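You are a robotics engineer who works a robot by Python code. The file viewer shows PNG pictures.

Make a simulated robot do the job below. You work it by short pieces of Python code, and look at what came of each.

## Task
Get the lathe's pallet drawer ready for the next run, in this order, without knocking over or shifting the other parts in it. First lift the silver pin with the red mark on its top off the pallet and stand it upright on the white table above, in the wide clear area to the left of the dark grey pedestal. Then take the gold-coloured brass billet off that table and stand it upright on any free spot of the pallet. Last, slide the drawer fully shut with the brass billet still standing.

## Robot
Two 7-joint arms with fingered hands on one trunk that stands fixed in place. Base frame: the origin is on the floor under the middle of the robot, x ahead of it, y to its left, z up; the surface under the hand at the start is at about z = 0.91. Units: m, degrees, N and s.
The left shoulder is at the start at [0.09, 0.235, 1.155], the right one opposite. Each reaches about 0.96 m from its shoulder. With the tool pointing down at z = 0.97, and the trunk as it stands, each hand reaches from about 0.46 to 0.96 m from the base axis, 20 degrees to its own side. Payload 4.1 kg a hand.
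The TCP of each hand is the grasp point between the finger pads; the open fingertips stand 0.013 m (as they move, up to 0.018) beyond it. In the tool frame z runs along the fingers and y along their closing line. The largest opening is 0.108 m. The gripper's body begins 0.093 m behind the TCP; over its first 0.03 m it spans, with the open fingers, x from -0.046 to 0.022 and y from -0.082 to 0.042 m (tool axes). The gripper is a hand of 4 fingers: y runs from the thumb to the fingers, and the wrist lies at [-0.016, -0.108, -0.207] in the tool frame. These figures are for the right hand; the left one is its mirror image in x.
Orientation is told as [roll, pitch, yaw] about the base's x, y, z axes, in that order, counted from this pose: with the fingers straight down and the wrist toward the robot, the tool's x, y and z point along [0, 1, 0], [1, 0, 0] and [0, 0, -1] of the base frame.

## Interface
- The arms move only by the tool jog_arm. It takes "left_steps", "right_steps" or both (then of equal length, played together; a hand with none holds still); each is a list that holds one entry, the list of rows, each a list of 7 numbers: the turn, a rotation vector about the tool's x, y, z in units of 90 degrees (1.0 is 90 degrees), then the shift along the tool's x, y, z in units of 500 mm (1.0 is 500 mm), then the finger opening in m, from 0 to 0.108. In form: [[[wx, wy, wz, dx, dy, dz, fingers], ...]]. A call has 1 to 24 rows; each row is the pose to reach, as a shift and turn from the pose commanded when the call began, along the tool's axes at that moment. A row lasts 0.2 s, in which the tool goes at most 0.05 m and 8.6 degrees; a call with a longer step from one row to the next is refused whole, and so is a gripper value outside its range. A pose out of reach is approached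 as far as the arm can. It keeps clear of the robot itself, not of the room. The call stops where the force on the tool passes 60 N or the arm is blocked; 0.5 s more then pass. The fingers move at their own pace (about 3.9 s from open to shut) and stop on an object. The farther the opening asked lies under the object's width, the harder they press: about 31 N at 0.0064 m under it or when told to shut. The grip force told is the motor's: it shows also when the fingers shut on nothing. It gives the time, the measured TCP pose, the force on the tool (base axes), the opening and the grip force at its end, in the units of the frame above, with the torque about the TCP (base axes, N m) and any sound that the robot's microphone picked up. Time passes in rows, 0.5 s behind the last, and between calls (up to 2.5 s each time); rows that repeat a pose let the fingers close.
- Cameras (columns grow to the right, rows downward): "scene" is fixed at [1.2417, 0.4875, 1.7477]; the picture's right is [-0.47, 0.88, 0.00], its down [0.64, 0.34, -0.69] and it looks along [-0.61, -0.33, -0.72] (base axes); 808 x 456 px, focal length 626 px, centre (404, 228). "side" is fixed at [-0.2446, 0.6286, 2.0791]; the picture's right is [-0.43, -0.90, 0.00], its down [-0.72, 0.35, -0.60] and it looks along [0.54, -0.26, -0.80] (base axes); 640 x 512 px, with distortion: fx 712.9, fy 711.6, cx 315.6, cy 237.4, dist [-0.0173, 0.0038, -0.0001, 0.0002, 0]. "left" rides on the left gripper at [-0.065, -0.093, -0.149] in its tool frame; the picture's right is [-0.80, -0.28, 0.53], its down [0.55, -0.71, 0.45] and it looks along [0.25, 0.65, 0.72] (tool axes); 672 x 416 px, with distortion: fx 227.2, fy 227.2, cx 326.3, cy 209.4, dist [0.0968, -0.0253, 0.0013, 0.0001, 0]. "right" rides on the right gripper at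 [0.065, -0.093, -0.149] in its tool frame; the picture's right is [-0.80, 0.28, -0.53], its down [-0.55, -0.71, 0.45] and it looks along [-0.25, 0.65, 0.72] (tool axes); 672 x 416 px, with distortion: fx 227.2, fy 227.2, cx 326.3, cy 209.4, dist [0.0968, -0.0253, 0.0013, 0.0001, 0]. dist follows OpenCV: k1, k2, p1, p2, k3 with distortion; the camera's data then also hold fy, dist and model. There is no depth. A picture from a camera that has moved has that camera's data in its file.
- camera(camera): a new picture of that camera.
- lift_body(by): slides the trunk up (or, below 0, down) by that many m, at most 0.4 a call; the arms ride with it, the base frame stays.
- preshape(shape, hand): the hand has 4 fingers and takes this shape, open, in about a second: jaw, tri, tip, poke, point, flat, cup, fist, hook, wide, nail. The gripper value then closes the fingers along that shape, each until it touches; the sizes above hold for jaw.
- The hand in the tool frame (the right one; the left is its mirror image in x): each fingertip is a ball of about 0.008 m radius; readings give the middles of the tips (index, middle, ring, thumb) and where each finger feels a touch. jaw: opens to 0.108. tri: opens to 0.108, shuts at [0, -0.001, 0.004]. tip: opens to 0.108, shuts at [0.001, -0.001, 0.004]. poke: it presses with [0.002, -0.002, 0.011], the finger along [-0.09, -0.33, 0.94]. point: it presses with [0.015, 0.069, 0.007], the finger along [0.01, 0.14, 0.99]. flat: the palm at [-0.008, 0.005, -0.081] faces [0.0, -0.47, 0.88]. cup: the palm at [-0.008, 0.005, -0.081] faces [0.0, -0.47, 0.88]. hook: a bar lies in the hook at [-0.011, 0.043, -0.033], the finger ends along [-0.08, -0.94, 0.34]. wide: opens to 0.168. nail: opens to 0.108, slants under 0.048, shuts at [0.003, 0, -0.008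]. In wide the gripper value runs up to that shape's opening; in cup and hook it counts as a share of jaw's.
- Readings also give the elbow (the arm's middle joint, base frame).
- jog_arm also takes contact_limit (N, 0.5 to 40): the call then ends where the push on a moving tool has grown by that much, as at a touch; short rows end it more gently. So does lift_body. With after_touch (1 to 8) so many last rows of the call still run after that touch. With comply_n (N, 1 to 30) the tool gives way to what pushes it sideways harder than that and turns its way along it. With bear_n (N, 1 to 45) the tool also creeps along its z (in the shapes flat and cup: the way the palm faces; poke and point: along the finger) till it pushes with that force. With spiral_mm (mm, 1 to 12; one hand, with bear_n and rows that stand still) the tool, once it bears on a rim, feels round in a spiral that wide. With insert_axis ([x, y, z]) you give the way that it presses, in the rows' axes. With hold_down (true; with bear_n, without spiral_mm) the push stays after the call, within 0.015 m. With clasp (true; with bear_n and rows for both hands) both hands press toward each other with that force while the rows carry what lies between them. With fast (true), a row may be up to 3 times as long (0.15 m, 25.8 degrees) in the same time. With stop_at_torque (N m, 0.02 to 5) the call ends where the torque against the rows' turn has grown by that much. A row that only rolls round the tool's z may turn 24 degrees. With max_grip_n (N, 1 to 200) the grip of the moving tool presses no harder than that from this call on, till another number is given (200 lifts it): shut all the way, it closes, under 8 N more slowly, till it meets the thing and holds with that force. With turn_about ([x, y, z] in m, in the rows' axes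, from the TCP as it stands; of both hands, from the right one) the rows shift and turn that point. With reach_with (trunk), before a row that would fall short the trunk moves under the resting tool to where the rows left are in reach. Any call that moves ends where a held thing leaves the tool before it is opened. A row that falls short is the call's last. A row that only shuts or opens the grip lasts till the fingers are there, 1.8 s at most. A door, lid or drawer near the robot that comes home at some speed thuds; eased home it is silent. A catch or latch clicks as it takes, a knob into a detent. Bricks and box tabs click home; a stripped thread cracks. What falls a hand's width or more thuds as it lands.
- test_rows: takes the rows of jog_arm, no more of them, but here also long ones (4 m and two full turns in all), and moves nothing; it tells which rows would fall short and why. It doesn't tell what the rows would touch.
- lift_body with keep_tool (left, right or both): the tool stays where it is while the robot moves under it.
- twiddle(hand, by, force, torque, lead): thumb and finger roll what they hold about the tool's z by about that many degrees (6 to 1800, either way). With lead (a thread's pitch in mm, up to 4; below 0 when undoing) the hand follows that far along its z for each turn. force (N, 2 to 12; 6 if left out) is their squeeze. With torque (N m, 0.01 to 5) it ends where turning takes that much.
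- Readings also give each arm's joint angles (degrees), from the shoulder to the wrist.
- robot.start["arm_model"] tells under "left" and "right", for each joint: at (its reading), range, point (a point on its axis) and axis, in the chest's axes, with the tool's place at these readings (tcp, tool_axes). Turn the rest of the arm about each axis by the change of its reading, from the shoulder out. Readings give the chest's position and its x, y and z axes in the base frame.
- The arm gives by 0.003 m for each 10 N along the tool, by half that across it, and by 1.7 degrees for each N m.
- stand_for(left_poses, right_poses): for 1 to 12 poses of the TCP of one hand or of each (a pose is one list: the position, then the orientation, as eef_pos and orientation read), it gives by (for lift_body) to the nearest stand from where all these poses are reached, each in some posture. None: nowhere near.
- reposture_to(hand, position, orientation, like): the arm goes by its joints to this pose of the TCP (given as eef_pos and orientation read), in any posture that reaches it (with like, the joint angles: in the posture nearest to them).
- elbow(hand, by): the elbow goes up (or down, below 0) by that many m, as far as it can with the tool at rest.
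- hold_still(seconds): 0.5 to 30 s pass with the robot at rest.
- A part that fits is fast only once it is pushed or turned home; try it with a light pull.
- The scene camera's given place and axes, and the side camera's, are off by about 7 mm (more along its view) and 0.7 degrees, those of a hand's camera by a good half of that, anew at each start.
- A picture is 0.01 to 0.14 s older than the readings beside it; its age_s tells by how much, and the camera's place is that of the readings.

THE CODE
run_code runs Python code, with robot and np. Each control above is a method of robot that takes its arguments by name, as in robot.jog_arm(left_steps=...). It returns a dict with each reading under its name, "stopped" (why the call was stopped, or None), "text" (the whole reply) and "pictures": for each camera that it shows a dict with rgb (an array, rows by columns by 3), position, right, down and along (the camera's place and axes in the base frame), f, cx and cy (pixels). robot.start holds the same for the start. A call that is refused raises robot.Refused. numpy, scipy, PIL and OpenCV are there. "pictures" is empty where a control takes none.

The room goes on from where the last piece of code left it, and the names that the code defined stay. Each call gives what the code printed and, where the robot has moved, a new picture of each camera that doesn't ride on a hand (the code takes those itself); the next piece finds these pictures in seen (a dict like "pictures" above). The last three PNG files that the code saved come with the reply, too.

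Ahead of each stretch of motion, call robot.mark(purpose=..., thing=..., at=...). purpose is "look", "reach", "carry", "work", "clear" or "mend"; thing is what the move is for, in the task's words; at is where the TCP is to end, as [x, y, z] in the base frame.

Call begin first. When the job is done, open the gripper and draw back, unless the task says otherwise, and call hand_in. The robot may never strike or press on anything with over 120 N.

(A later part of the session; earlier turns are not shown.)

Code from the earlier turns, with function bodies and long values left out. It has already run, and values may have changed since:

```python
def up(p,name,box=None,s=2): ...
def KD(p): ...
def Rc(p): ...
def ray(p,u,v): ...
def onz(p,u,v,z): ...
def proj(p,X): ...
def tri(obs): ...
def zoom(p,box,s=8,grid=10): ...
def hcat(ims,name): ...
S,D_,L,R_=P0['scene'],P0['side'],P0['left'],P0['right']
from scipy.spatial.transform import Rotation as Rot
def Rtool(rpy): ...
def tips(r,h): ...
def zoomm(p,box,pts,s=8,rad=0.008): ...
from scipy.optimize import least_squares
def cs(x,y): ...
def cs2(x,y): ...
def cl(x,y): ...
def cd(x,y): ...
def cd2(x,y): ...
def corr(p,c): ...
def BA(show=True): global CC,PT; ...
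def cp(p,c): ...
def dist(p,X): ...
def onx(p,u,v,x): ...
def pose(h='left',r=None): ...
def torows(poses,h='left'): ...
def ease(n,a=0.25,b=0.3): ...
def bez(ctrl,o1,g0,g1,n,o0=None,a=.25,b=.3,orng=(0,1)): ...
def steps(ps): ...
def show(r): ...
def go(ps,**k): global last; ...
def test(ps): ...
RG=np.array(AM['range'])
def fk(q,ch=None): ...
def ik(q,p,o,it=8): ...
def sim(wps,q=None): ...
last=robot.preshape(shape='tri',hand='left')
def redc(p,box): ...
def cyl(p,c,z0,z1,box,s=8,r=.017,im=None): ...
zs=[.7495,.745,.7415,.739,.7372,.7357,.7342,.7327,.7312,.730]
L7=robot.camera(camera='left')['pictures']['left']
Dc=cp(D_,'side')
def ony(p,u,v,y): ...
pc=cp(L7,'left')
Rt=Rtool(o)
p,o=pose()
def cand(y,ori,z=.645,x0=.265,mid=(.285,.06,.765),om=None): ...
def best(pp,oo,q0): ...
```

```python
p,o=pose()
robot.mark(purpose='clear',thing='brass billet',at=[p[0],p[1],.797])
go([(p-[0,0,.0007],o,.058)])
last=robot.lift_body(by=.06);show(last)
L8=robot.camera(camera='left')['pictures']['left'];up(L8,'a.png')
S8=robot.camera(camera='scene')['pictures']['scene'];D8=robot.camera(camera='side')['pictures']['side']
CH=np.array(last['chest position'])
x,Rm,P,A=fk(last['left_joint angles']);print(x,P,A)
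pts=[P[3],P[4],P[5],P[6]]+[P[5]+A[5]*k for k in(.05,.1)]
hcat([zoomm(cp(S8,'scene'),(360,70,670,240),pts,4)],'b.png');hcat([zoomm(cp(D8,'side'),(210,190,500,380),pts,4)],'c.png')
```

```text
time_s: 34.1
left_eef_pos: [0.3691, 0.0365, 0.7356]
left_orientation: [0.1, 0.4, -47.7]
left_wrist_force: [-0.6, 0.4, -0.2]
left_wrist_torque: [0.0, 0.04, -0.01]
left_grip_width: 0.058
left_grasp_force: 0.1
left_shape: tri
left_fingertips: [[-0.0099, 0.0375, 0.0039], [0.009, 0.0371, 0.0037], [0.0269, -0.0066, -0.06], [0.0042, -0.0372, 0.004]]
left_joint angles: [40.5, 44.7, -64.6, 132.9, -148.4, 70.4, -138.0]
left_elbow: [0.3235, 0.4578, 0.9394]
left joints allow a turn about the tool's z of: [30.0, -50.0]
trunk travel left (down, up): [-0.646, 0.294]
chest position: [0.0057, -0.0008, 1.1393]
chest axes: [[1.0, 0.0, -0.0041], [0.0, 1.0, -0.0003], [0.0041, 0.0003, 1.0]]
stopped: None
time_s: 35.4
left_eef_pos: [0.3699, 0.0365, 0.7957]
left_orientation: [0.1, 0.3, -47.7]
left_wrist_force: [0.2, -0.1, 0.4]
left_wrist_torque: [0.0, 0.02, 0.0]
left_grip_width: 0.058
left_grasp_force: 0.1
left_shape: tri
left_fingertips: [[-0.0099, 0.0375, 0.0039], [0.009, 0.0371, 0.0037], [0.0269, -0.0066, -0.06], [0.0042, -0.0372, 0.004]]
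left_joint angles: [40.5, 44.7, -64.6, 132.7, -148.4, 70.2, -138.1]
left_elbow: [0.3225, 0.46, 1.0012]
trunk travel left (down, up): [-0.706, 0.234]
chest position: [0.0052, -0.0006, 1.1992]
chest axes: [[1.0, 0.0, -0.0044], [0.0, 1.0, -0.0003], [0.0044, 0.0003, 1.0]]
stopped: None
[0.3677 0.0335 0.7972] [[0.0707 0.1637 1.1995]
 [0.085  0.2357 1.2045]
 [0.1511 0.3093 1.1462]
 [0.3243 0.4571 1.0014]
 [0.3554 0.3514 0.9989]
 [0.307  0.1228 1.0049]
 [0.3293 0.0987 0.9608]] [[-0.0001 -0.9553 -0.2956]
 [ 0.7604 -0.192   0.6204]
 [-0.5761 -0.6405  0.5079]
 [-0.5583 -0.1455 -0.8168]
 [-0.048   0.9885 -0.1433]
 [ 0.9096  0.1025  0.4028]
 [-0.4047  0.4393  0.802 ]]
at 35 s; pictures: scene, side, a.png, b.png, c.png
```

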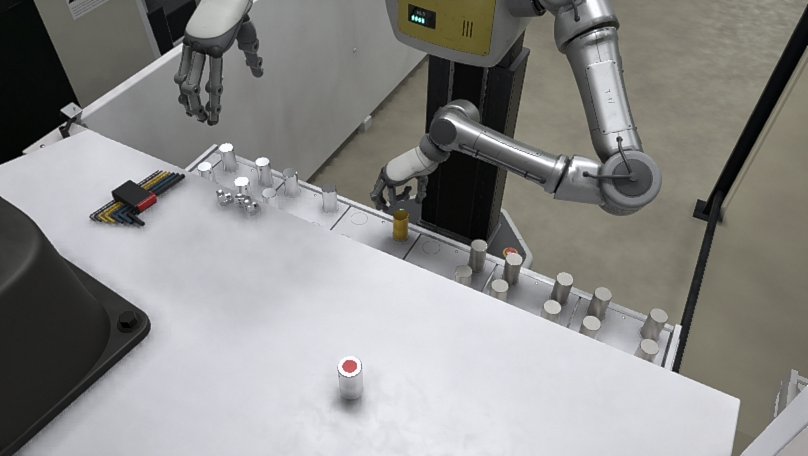

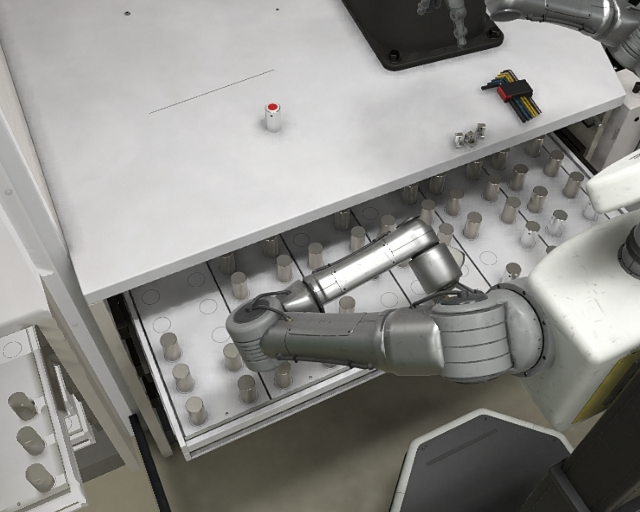

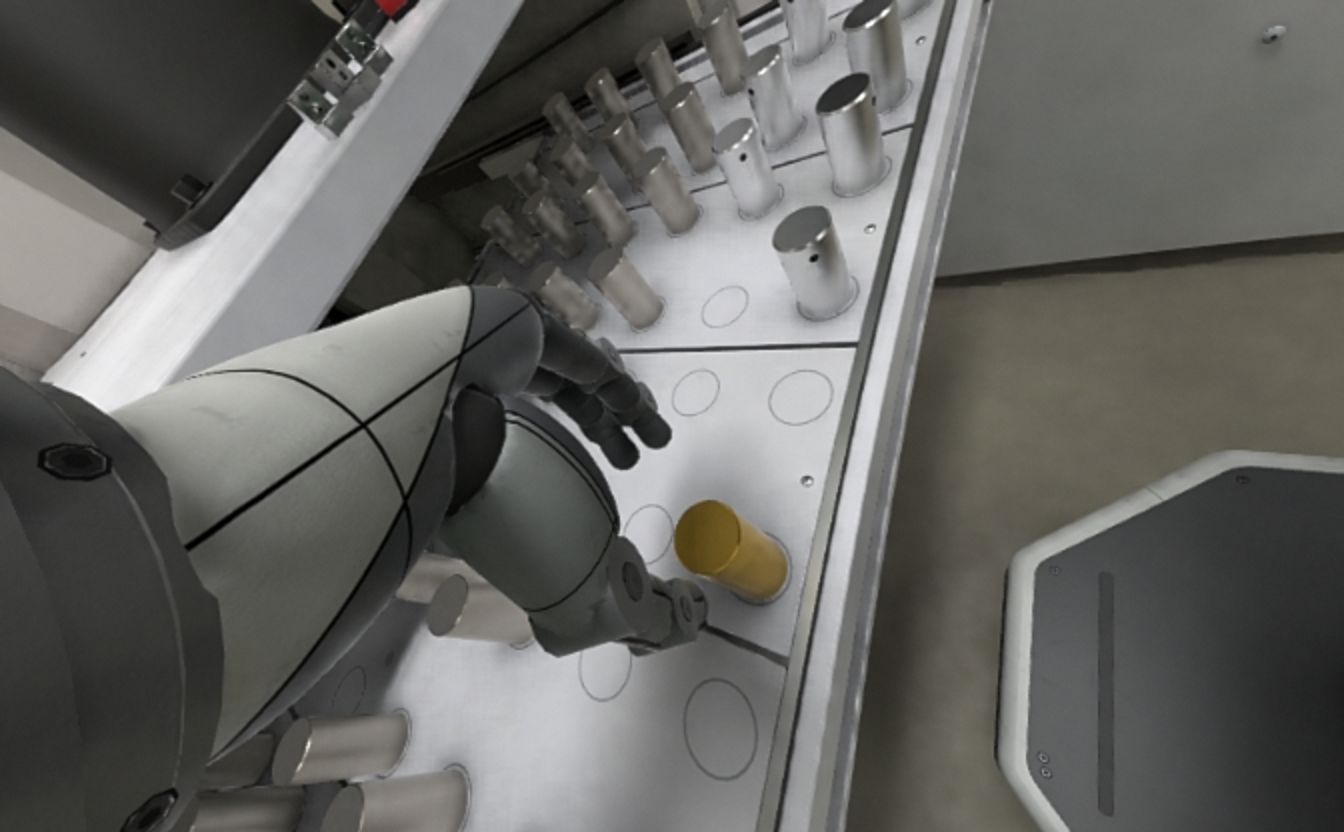

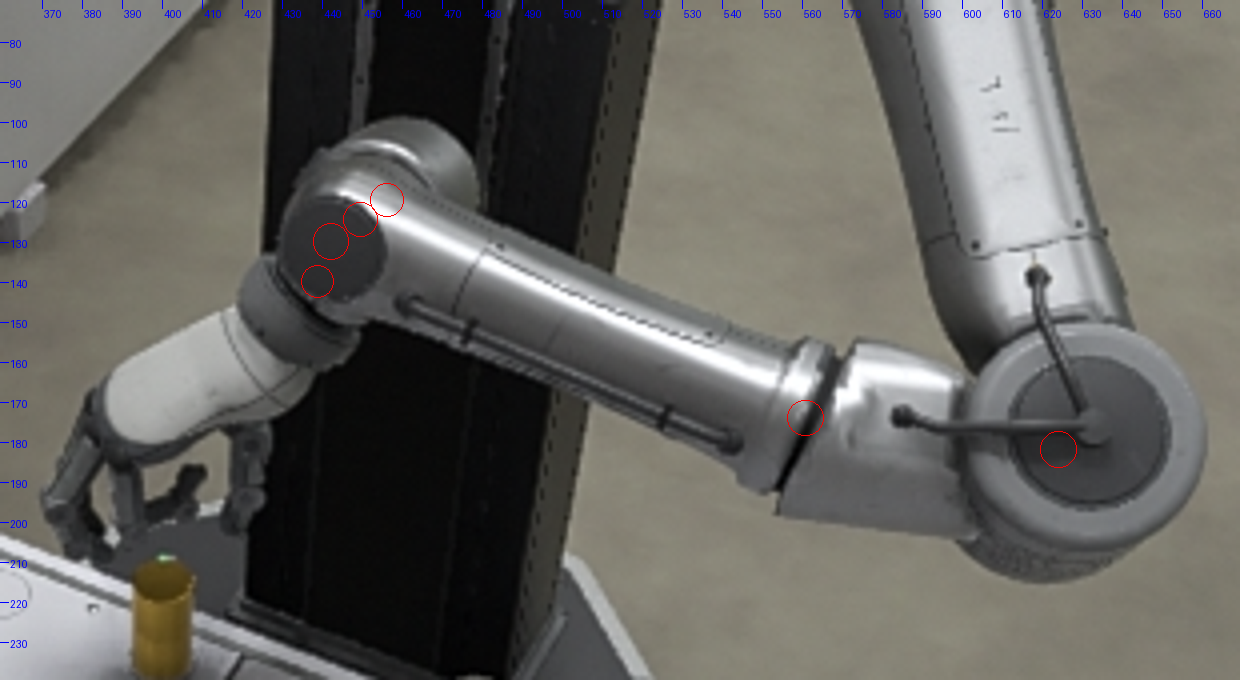

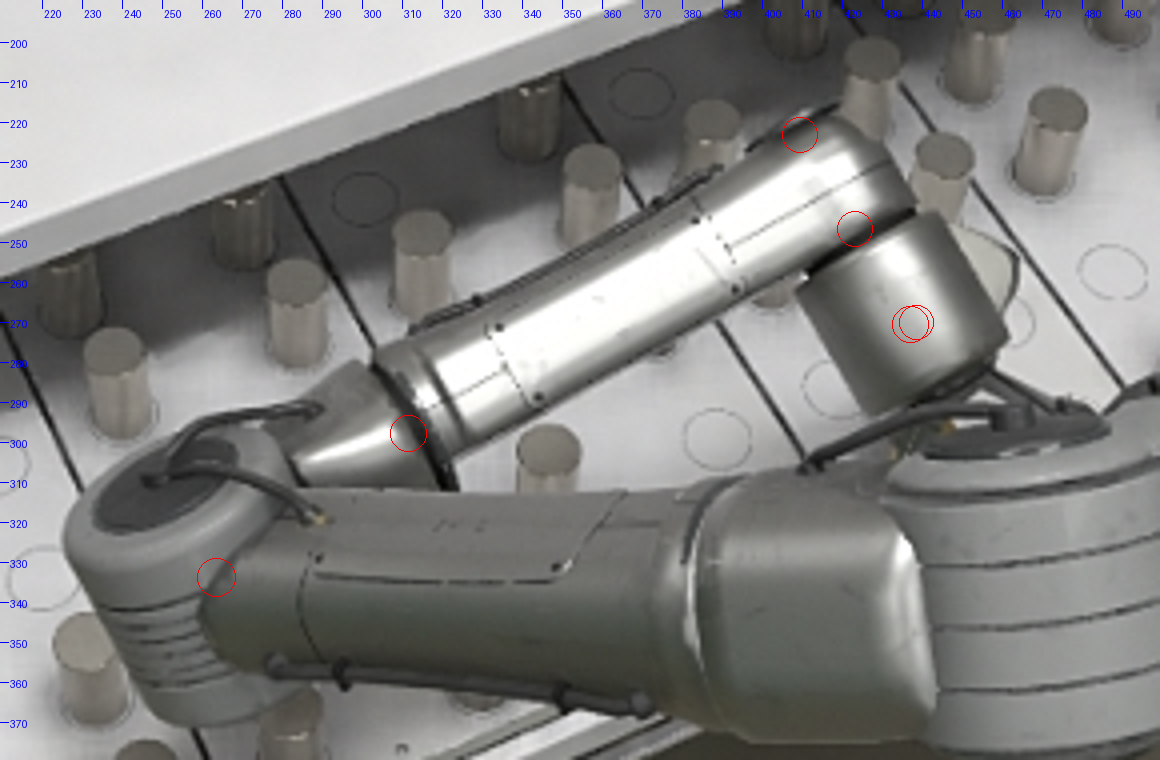

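```python
def dtab(X):
    dx=np.maximum(.596-X[...,0],0);dz=np.maximum(np.maximum(.870-X[...,2],X[...,2]-.912),0);return np.hypot(dx,dz)
def clear(q):
    x,Rm,P,A=fk(q);s=np.linspace(0,1,20)[:,None]
    fa=P[4]+(P[5]+.075*A[5]-P[4])*s;wr=P[5]+A[5]*(s*.1-.025)
    return round(float(min(dtab(fa).min()-.048,dtab(wr).min()-.05)),3),round(float(min(fa[:,2].min(),wr[:,2].min())-.05),3)
for z in (.635,.665):
  for ori in ([0,-15,-45],[0,-25,-40],[0,-20,-30],[0,-25,-25],[0,-30,-25],[0,-20,-15],[0,-25,-10],[0,-20,0]):
    pp=np.array([.62,.115,z]);q0=np.array([42,40,-68,74,-145,16,-150.])
    q=best(pp,ori,q0);q2=ik([50,48,-80,80,-160,20,-125],pp,ori,20)
    print(z,ori,q.round(0),clear(q),q2.round(0),clear(q2),fk(q)[2][5].round(2))
```

```text
0.635 [0, -15, -45] [  52.   43.  -88.   73. -139.    2. -147.] (-0.016, 0.746) [  53.   43.  -88.   76. -158.    5. -127.] (-0.026, 0.741) [0.52 0.24 0.81]
0.635 [0, -25, -40] [  35.   42.  -66.   74. -147.    1. -155.] (0.034, 0.718) [  37.   43.  -67.   81. -179.    7. -122.] (0.02, 0.708) [0.49 0.25 0.78]
0.635 [0, -20, -30] [  26.   36.  -48.   80. -154.   19. -158.] (0.038, 0.735) [  36.   41.  -65.   85. -176.   22. -121.] (0.022, 0.725) [0.48 0.22 0.79]
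0.635 [0, -25, -25] [  16.   30.  -35.   81. -160.   18. -164.] (0.074, 0.721) [  27.   38.  -55.   88. -187.   24. -119.] (0.05, 0.708) [0.46 0.21 0.78]
0.635 [0, -30, -25] [  14.   28.  -33.   80. -160.   11. -167.] (0.095, 0.705) [  22.   36.  -49.   88. -196.   20. -117.] (0.07, 0.69) [0.45 0.21 0.76]
0.635 [0, -20, -15] [  10.   18.  -20.   85. -169.   32. -169.] (0.079, 0.739) [  27.   35.  -52.   90. -185.   38. -119.] (0.047, 0.724) [0.46 0.18 0.79]
0.635 [0, -25, -10] [   4.    9.  -11.   86. -174.   26. -176.] (0.116, 0.726) [  20.   30.  -45.   91. -196.   39. -118.] (0.074, 0.707) [0.44 0.16 0.78]
0.635 [0, -20, 0] [   2.   -8.    3.   88. -184.   33. -184.] (0.116, 0.738) [  20.   27.  -43.   92. -195.   52. -117.] (0.064, 0.724) [0.45 0.13 0.79]
0.665 [0, -15, -45] [  54.   46.  -87.   78. -139.    5. -146.] (-0.036, 0.776) [  56.   46.  -89.   81. -155.    8. -128.] (-0.032, 0.771) [0.52 0.24 0.84]
0.665 [0, -25, -40] [  35.   44.  -64.   80. -147.    5. -155.] (0.013, 0.747) [  39.   46.  -68.   86. -175.   10. -122.] (0.009, 0.738) [0.49 0.25 0.81]
0.665 [0, -20, -30] [  26.   39.  -47.   85. -154.   23. -157.] (0.022, 0.764) [  38.   44.  -65.   90. -173.   25. -122.] (0.017, 0.755) [0.48 0.22 0.82]
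0.665 [0, -25, -25] [  16.   31.  -34.   87. -160.   23. -163.] (0.057, 0.751) [  29.   41.  -56.   92. -184.   28. -120.] (0.044, 0.738) [0.46 0.21 0.81]
0.665 [0, -30, -25] [  13.   30.  -32.   86. -160.   16. -166.] (0.077, 0.735) [  24.   39.  -50.   93. -192.   24. -118.] (0.061, 0.72) [0.45 0.21 0.79]
0.665 [0, -20, -15] [  10.   19.  -20.   91. -169.   37. -167.] (0.066, 0.768) [  28.   38.  -53.   94. -182.   42. -120.] (0.044, 0.754) [0.46 0.18 0.82]
0.665 [0, -25, -10] [   4.    9.  -11.   91. -174.   31. -175.] (0.102, 0.749) [  21.   33.  -46.   96. -193.   43. -119.] (0.069, 0.738) [0.44 0.16 0.81]
0.665 [0, -20, 0] [  86.   11. -142.   90. -165.   66.  -22.] (0.076, 0.765) [  22.   29.  -44.   96. -192.   56. -118.] (0.062, 0.754) [0.45 0.13 0.82]
at 35 s; pictures: none, as the robot has not moved
```

```python
pre=np.array([.268,.115,.635])
robot.mark(purpose='reach',thing='drawer front',at=[.288,.115,.635])
last=robot.preshape(shape='fist',hand='left');show(last)
p,o=pose();G=float(np.clip(last['left_grip_width'],0,.108))
ps=bez([p,[.28,.05,.795],[.245,.085,.74],[.255,.112,.66],pre],[0,-18,-45],G,G,11,a=.3,b=.4,orng=(.3,1))
for w in ps: print(w[0].round(3),w[1].round(0))
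rest=[(np.array([x,.115,.635]),np.array([0,-18,-45])+(np.array([0,-31,-27])-np.array([0,-18,-45]))*np.clip((x-.29)/.26,0,1),G) for x in (.29,.34,.4,.46,.52,.58,.64)]
test(ps+rest)
S9=robot.camera(camera='scene')['pictures']['scene'];L9=robot.camera(camera='left')['pictures']['left']
zoomm(cp(S9,'scene'),(355,120,475,250),list(tips(last,'left'))+[p],8).save('a.png');up(L9,'b.png')
```

```text
time_s: 37.0
left_eef_pos: [0.3696, 0.0366, 0.7962]
left_orientation: [0.1, 0.4, -47.7]
left_wrist_force: [-0.1, 0.2, -0.5]
left_wrist_torque: [-0.01, 0.02, -0.01]
left_grip_width: 0.0
left_grasp_force: 0.1
left_shape: fist
left_fingertips: [[-0.0089, 0.0181, -0.0175], [0.011, -0.0091, -0.0561], [0.0266, -0.0106, -0.0627], [-0.0104, 0.025, -0.0309]]
left_joint angles: [40.5, 44.7, -64.6, 132.8, -148.4, 70.3, -138.0]
left_elbow: [0.3241, 0.4604, 1.0042]
trunk travel left (down, up): [-0.706, 0.234]
chest position: [0.0049, -0.0006, 1.1992]
chest axes: [[1.0, 0.0, -0.0041], [0.0, 1.0, -0.0003], [0.0041, 0.0003, 1.0]]
stopped: None
[0.365 0.037 0.796] [  0.   0. -48.]
[0.349 0.04  0.795] [  0.   0. -48.]
[0.325 0.047 0.789] [  0.   0. -48.]
[0.297 0.058 0.775] [  0.  -0. -48.]
[0.276 0.071 0.752] [  0.  -4. -47.]
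[0.263 0.085 0.724] [  0.  -8. -47.]
[0.258 0.098 0.693] [  0. -11. -46.]
[0.259 0.107 0.668] [  0. -14. -46.]
[0.263 0.112 0.649] [  0. -16. -45.]
[0.266 0.114 0.638] [  0. -18. -45.]
[0.268 0.115 0.635] [  0. -18. -45.]
[0.06  5.124] every row is in reach
left fingertips at the last pose, as now bent (base frame): [[0.643, 0.102, 0.659], [0.613, 0.14, 0.679], [0.616, 0.157, 0.684], [0.642, 0.102, 0.674]]
at 37 s; pictures: scene, side, a.png, b.png
```

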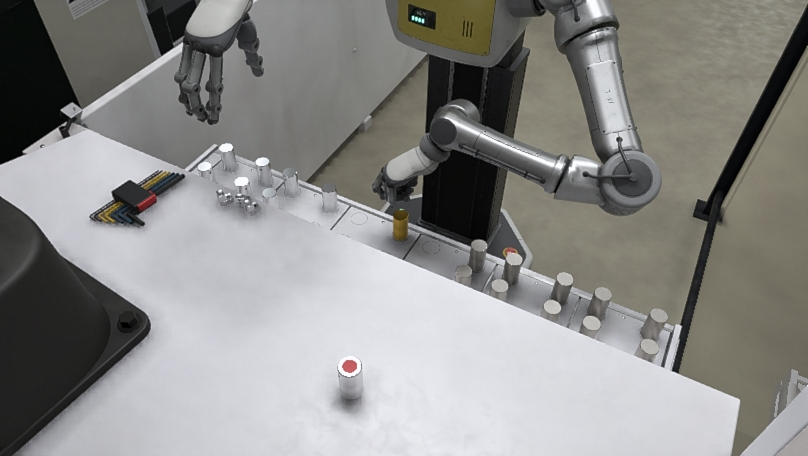

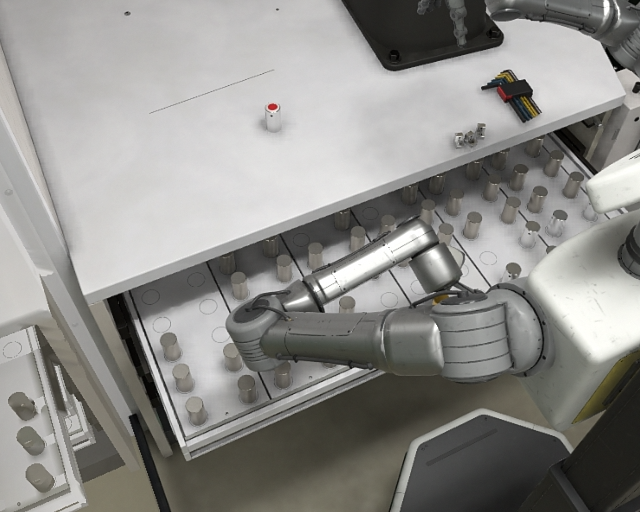

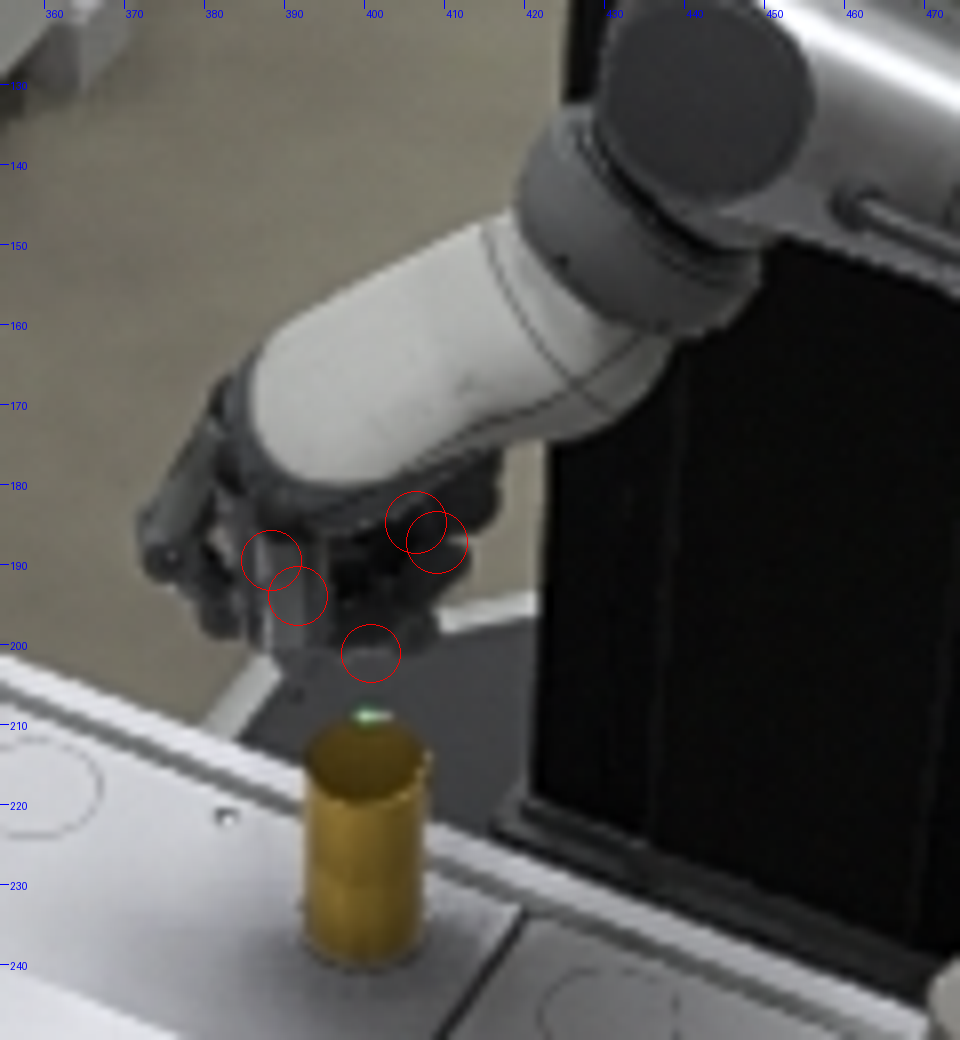

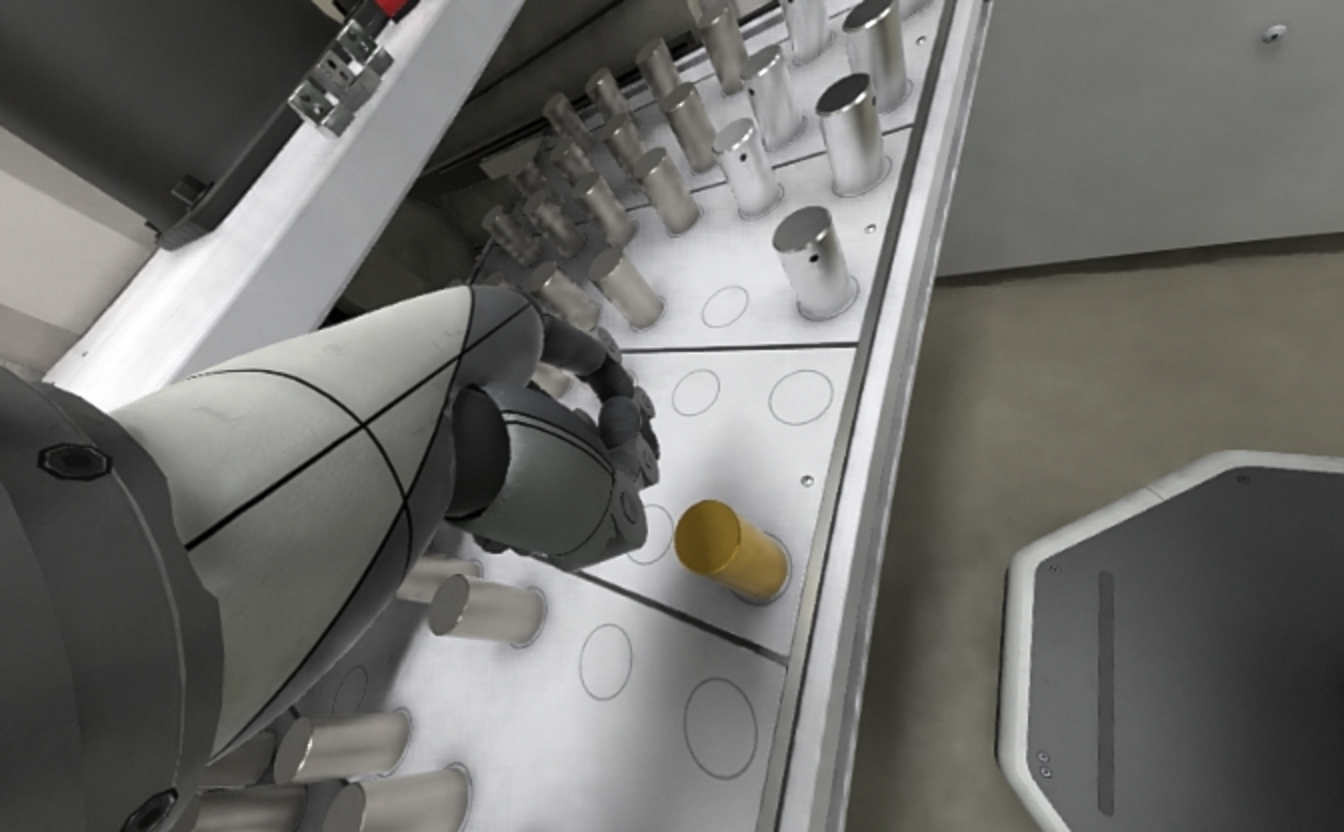

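```python
pre=np.array([.268,.117,.638])
ps=bez([p,[.28,.05,.795],[.245,.085,.74],[.255,.112,.66],pre],[0,-18,-45],G,G,11,a=.3,b=.4,orng=(.3,1))
go(ps)
L10=robot.camera(camera='left')['pictures']['left'];up(L10,'b.png')
S10=robot.camera(camera='scene')['pictures']['scene'];zoom(S10,(360,120,600,300),5).save('a.png')
```

```text
time_s: 40.0
left_eef_pos: [0.2705, 0.1181, 0.6376]
left_orientation: [-0.6, -18.0, -45.2]
left_wrist_force: [0.0, 0.3, 0.6]
left_wrist_torque: [0.0, 0.0, 0.01]
left_grip_width: 0.0
left_grasp_force: 0.1
left_shape: fist
left_fingertips: [[-0.0087, 0.009, -0.0219], [0.0109, -0.0081, -0.0612], [0.0271, -0.0103, -0.068], [-0.0071, 0.0141, -0.0357]]
left_joint angles: [-14.9, 48.6, -43.7, 118.4, -164.1, 17.6, -172.2]
left_elbow: [-0.0028, 0.5102, 0.9365]
left joints allow a turn about the tool's z of: [20.0, 0.0]
trunk travel left (down, up): [-0.706, 0.234]
chest position: [0.003, 0.0007, 1.199]
chest axes: [[1.0, 0.0001, -0.0028], [-0.0001, 1.0, -0.0008], [0.0028, 0.0008, 1.0]]
stopped: None
at 40 s; pictures: scene, side, b.png, a.png
```

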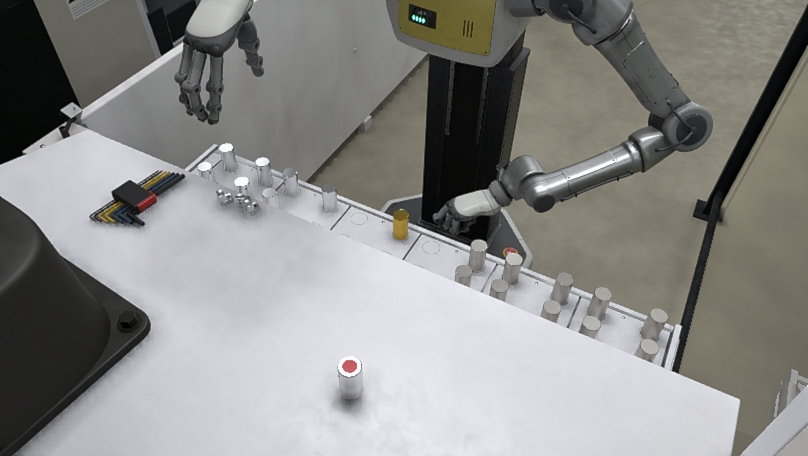

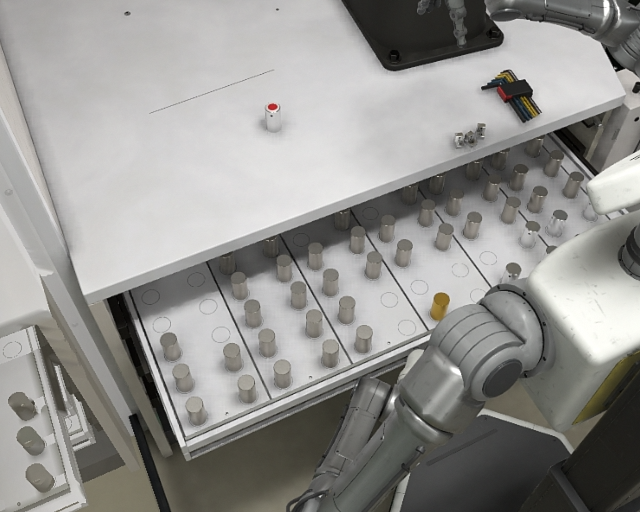

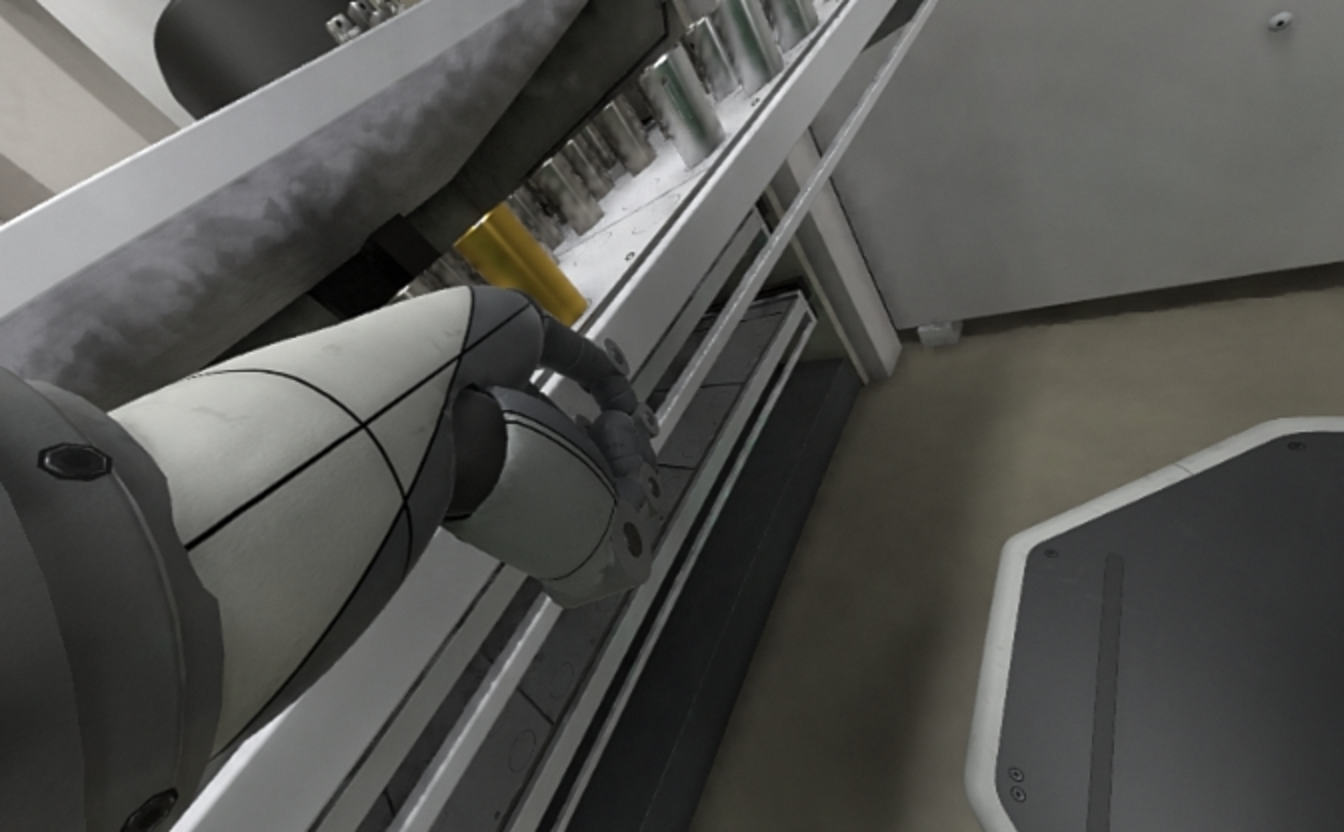

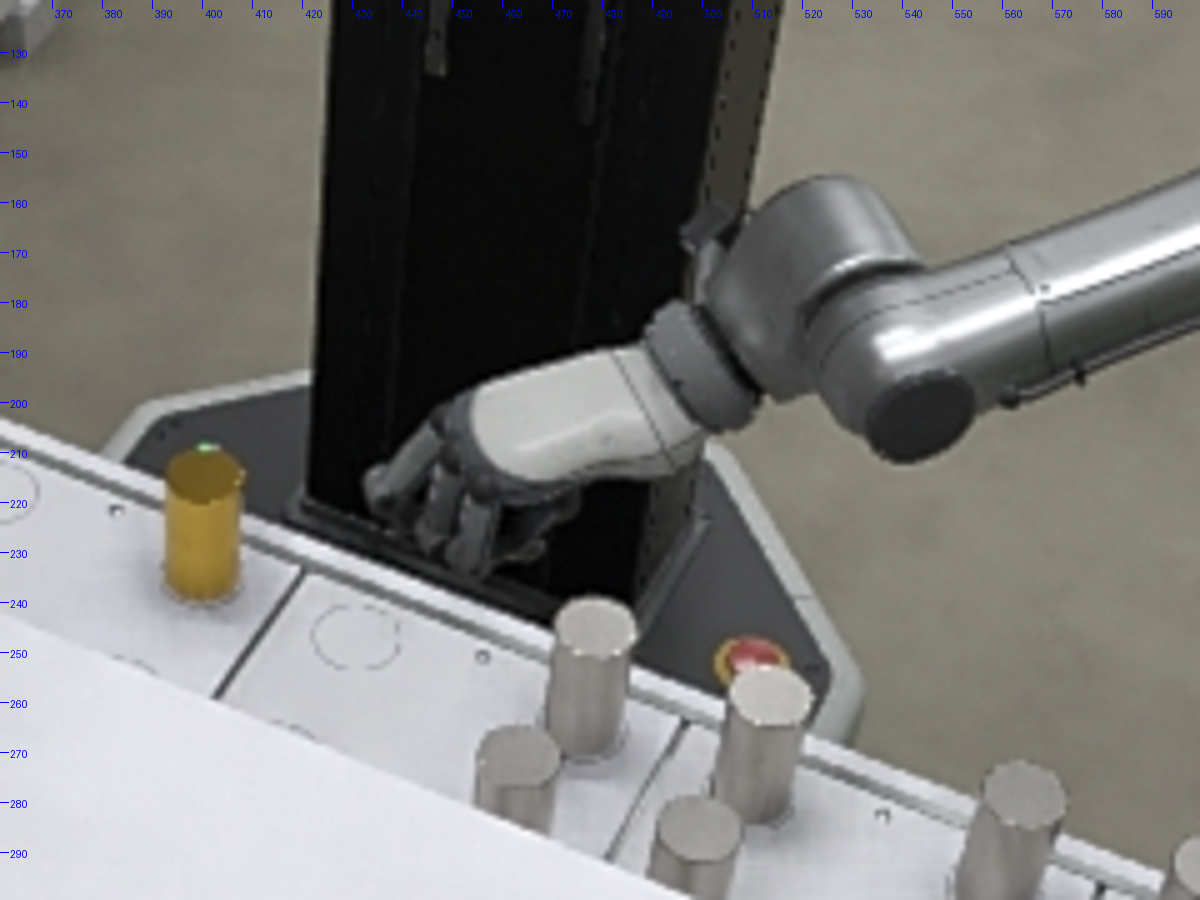

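```python
pc=cp(L10,'left')
print([onx(pc,*cs2(*uv),.323).round(3) for uv in [(700,203),(745,222),(770,240),(780,250)]])
robot.mark(purpose='work',thing='drawer',at=[.60,.117,.638])
p,o=pose()
OA=np.array([0,-18,-45.]);OB=np.array([0,-31,-27.])
def ori(x): return OA+(OB-OA)*np.clip((x-.33)/.22,0,1)
xs=np.linspace(p[0],.33,13)[1:]
go([(np.array([x,.118,.638]),ori(x),G) for x in xs],contact_limit=35)
L11=robot.camera(camera='left')['pictures']['left'];up(L11,'b.png')
S11=robot.camera(camera='scene')['pictures']['scene'];zoom(S11,(340,130,580,310),5).save('a.png')
```

```text
[array([ 0.323, -0.064,  0.685]), array([ 0.323, -0.093,  0.652]), array([ 0.323, -0.107,  0.628]), array([ 0.323, -0.112,  0.616])]
time_s: 42.9
left_eef_pos: [0.3261, 0.1168, 0.6373]
left_orientation: [0.9, -18.4, -44.5]
left_wrist_force: [-9.9, 1.9, -2.5]
left_wrist_torque: [-0.15, -0.32, 0.25]
left_grip_width: 0.0
left_grasp_force: 0.0
left_shape: fist
left_fingertips: [[-0.0083, 0.0088, -0.0219], [0.0109, -0.0081, -0.0612], [0.0274, -0.0086, -0.0664], [-0.0078, 0.0157, -0.0359]]
left_touch: [-, -, [0.037, 0.0262, -0.0367], -]
left_joint angles: [-8.3, 46.9, -43.6, 114.9, -162.2, 19.7, -171.1]
left_elbow: [0.0401, 0.505, 0.9248]
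left joints allow a turn about the tool's z of: [70.0, -20.0]
trunk travel left (down, up): [-0.706, 0.234]
chest position: [0.0031, 0.0018, 1.2]
chest axes: [[1.0, 0.0001, -0.0023], [-0.0001, 1.0, -0.0011], [0.0023, 0.0011, 1.0]]
stopped: None
at 43 s; pictures: scene, side, b.png, a.png
```

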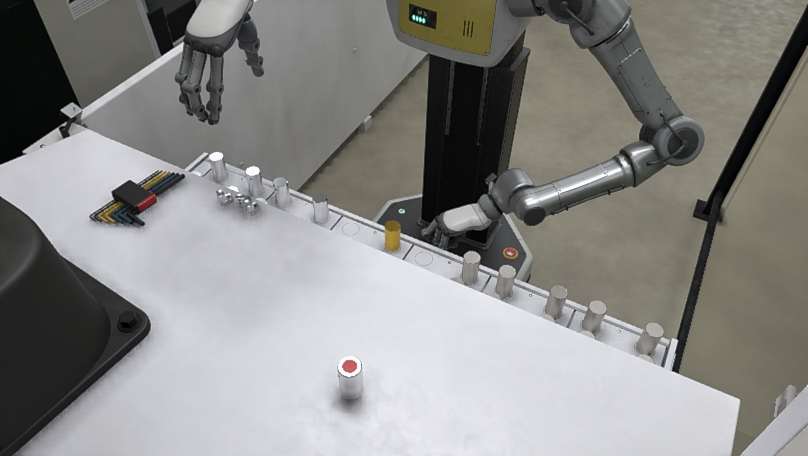

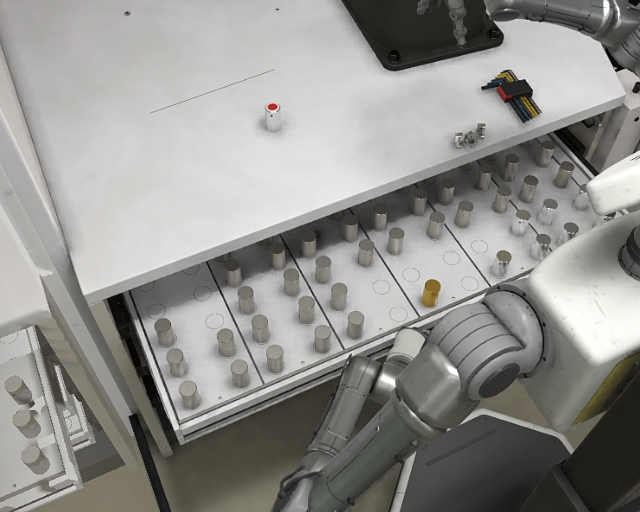

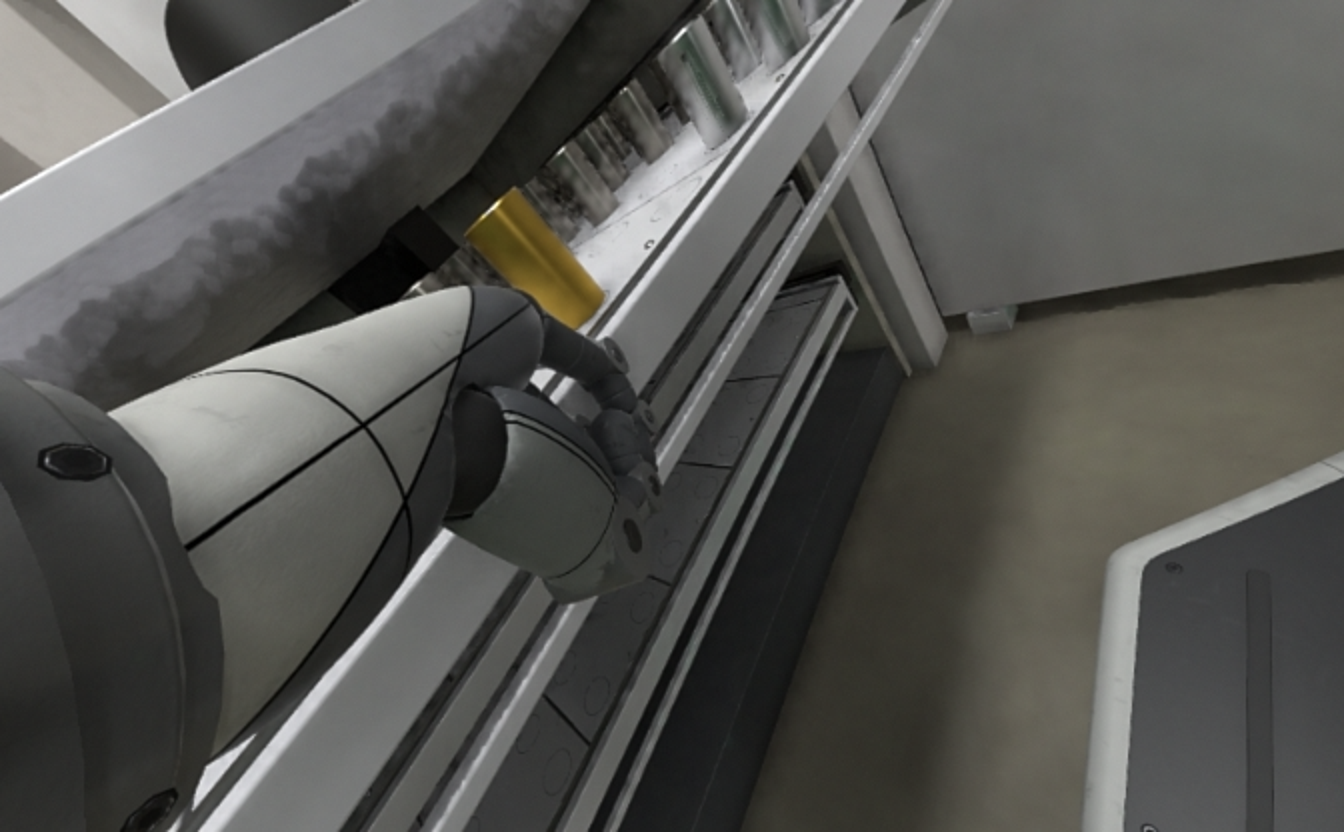

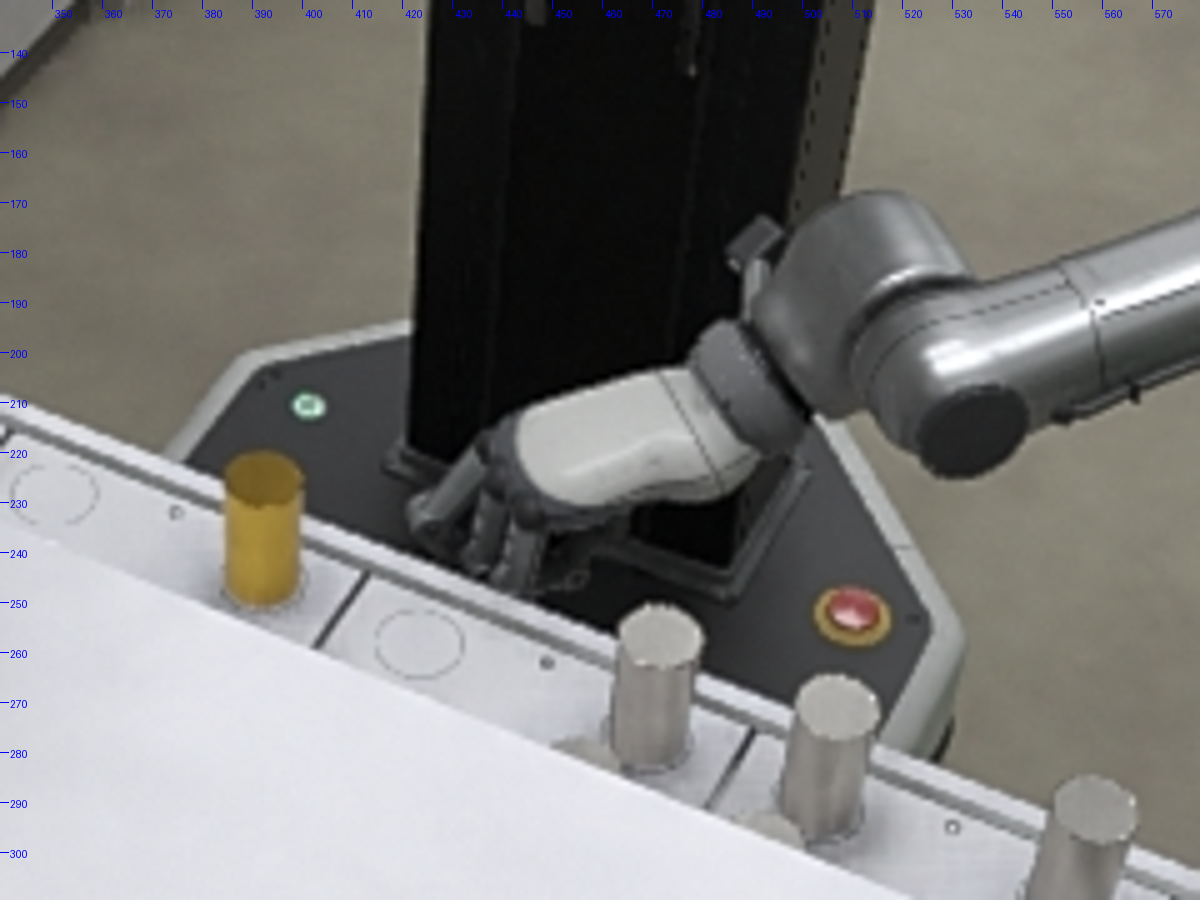

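```python
print('lower drawer corner',tri([(cp(L10,'left'),*cs2(801,291)),(cp(L11,'left'),*cs2(839,276))]))
p,o=pose()
ps=[]
for s in ease(20,.25,.35):
    x=p[0]+(.545-p[0])*s
    ps.append((np.array([x,.117,p[2]-.004*s]),o+(OB-o)*s,G))
t=robot.test_rows(left_steps=[torows(ps+[(np.array([.63,.117,.633]),OB,G)])])['text'];print(steps(ps),t)
if 'short' not in t:
    go(ps)
    CH=np.array(last['chest position']);print(clear(last['left_joint angles']))
    L12=robot.camera(camera='left')['pictures']['left'];up(L12,'b.png')
    D12=robot.camera(camera='side')['pictures']['side'];up(D12,'a.png',s=2.5)
```

```text
lower drawer corner (array([ 0.6804, -0.6312,  0.2554]), [array([-0. , -0.1]), array([0. , 0.1])])
[np.float64(0.015638324522708684), np.float64(1.5227419586827458)] every row is in reach
left fingertips at the last pose, as now bent (base frame): [[0.626, 0.108, 0.656], [0.603, 0.141, 0.681], [0.608, 0.157, 0.684], [0.624, 0.109, 0.671]]
time_s: 47.5
left_eef_pos: [0.5436, 0.113, 0.6327]
left_orientation: [0.4, -31.2, -27.5]
left_wrist_force: [-11.7, -2.3, 2.6]
left_wrist_torque: [0.11, -0.55, 0.2]
left_grip_width: 0.0
left_grasp_force: 0.2
left_shape: fist
left_fingertips: [[-0.0084, 0.0096, -0.0209], [0.0109, -0.0081, -0.0612], [0.027, -0.0096, -0.0669], [-0.0092, 0.017, -0.0341]]
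left_touch: [[-0.0082, 0.0474, -0.0309], -, [0.0348, 0.0249, -0.0352], -]
left_joint angles: [3.7, 30.2, -32.2, 91.3, -166.2, 10.7, -165.6]
left_elbow: [0.1232, 0.4144, 0.8622]
left joints allow a turn about the tool's z of: [90.0, -20.0]
trunk travel left (down, up): [-0.706, 0.234]
chest position: [0.002, -0.0002, 1.1989]
chest axes: [[1.0, 0.0, -0.0022], [0.0, 1.0, -0.0002], [0.0022, 0.0002, 1.0]]
stopped: None
(0.161, 0.699)
at 47 s; pictures: scene, side, b.png, a.png
```

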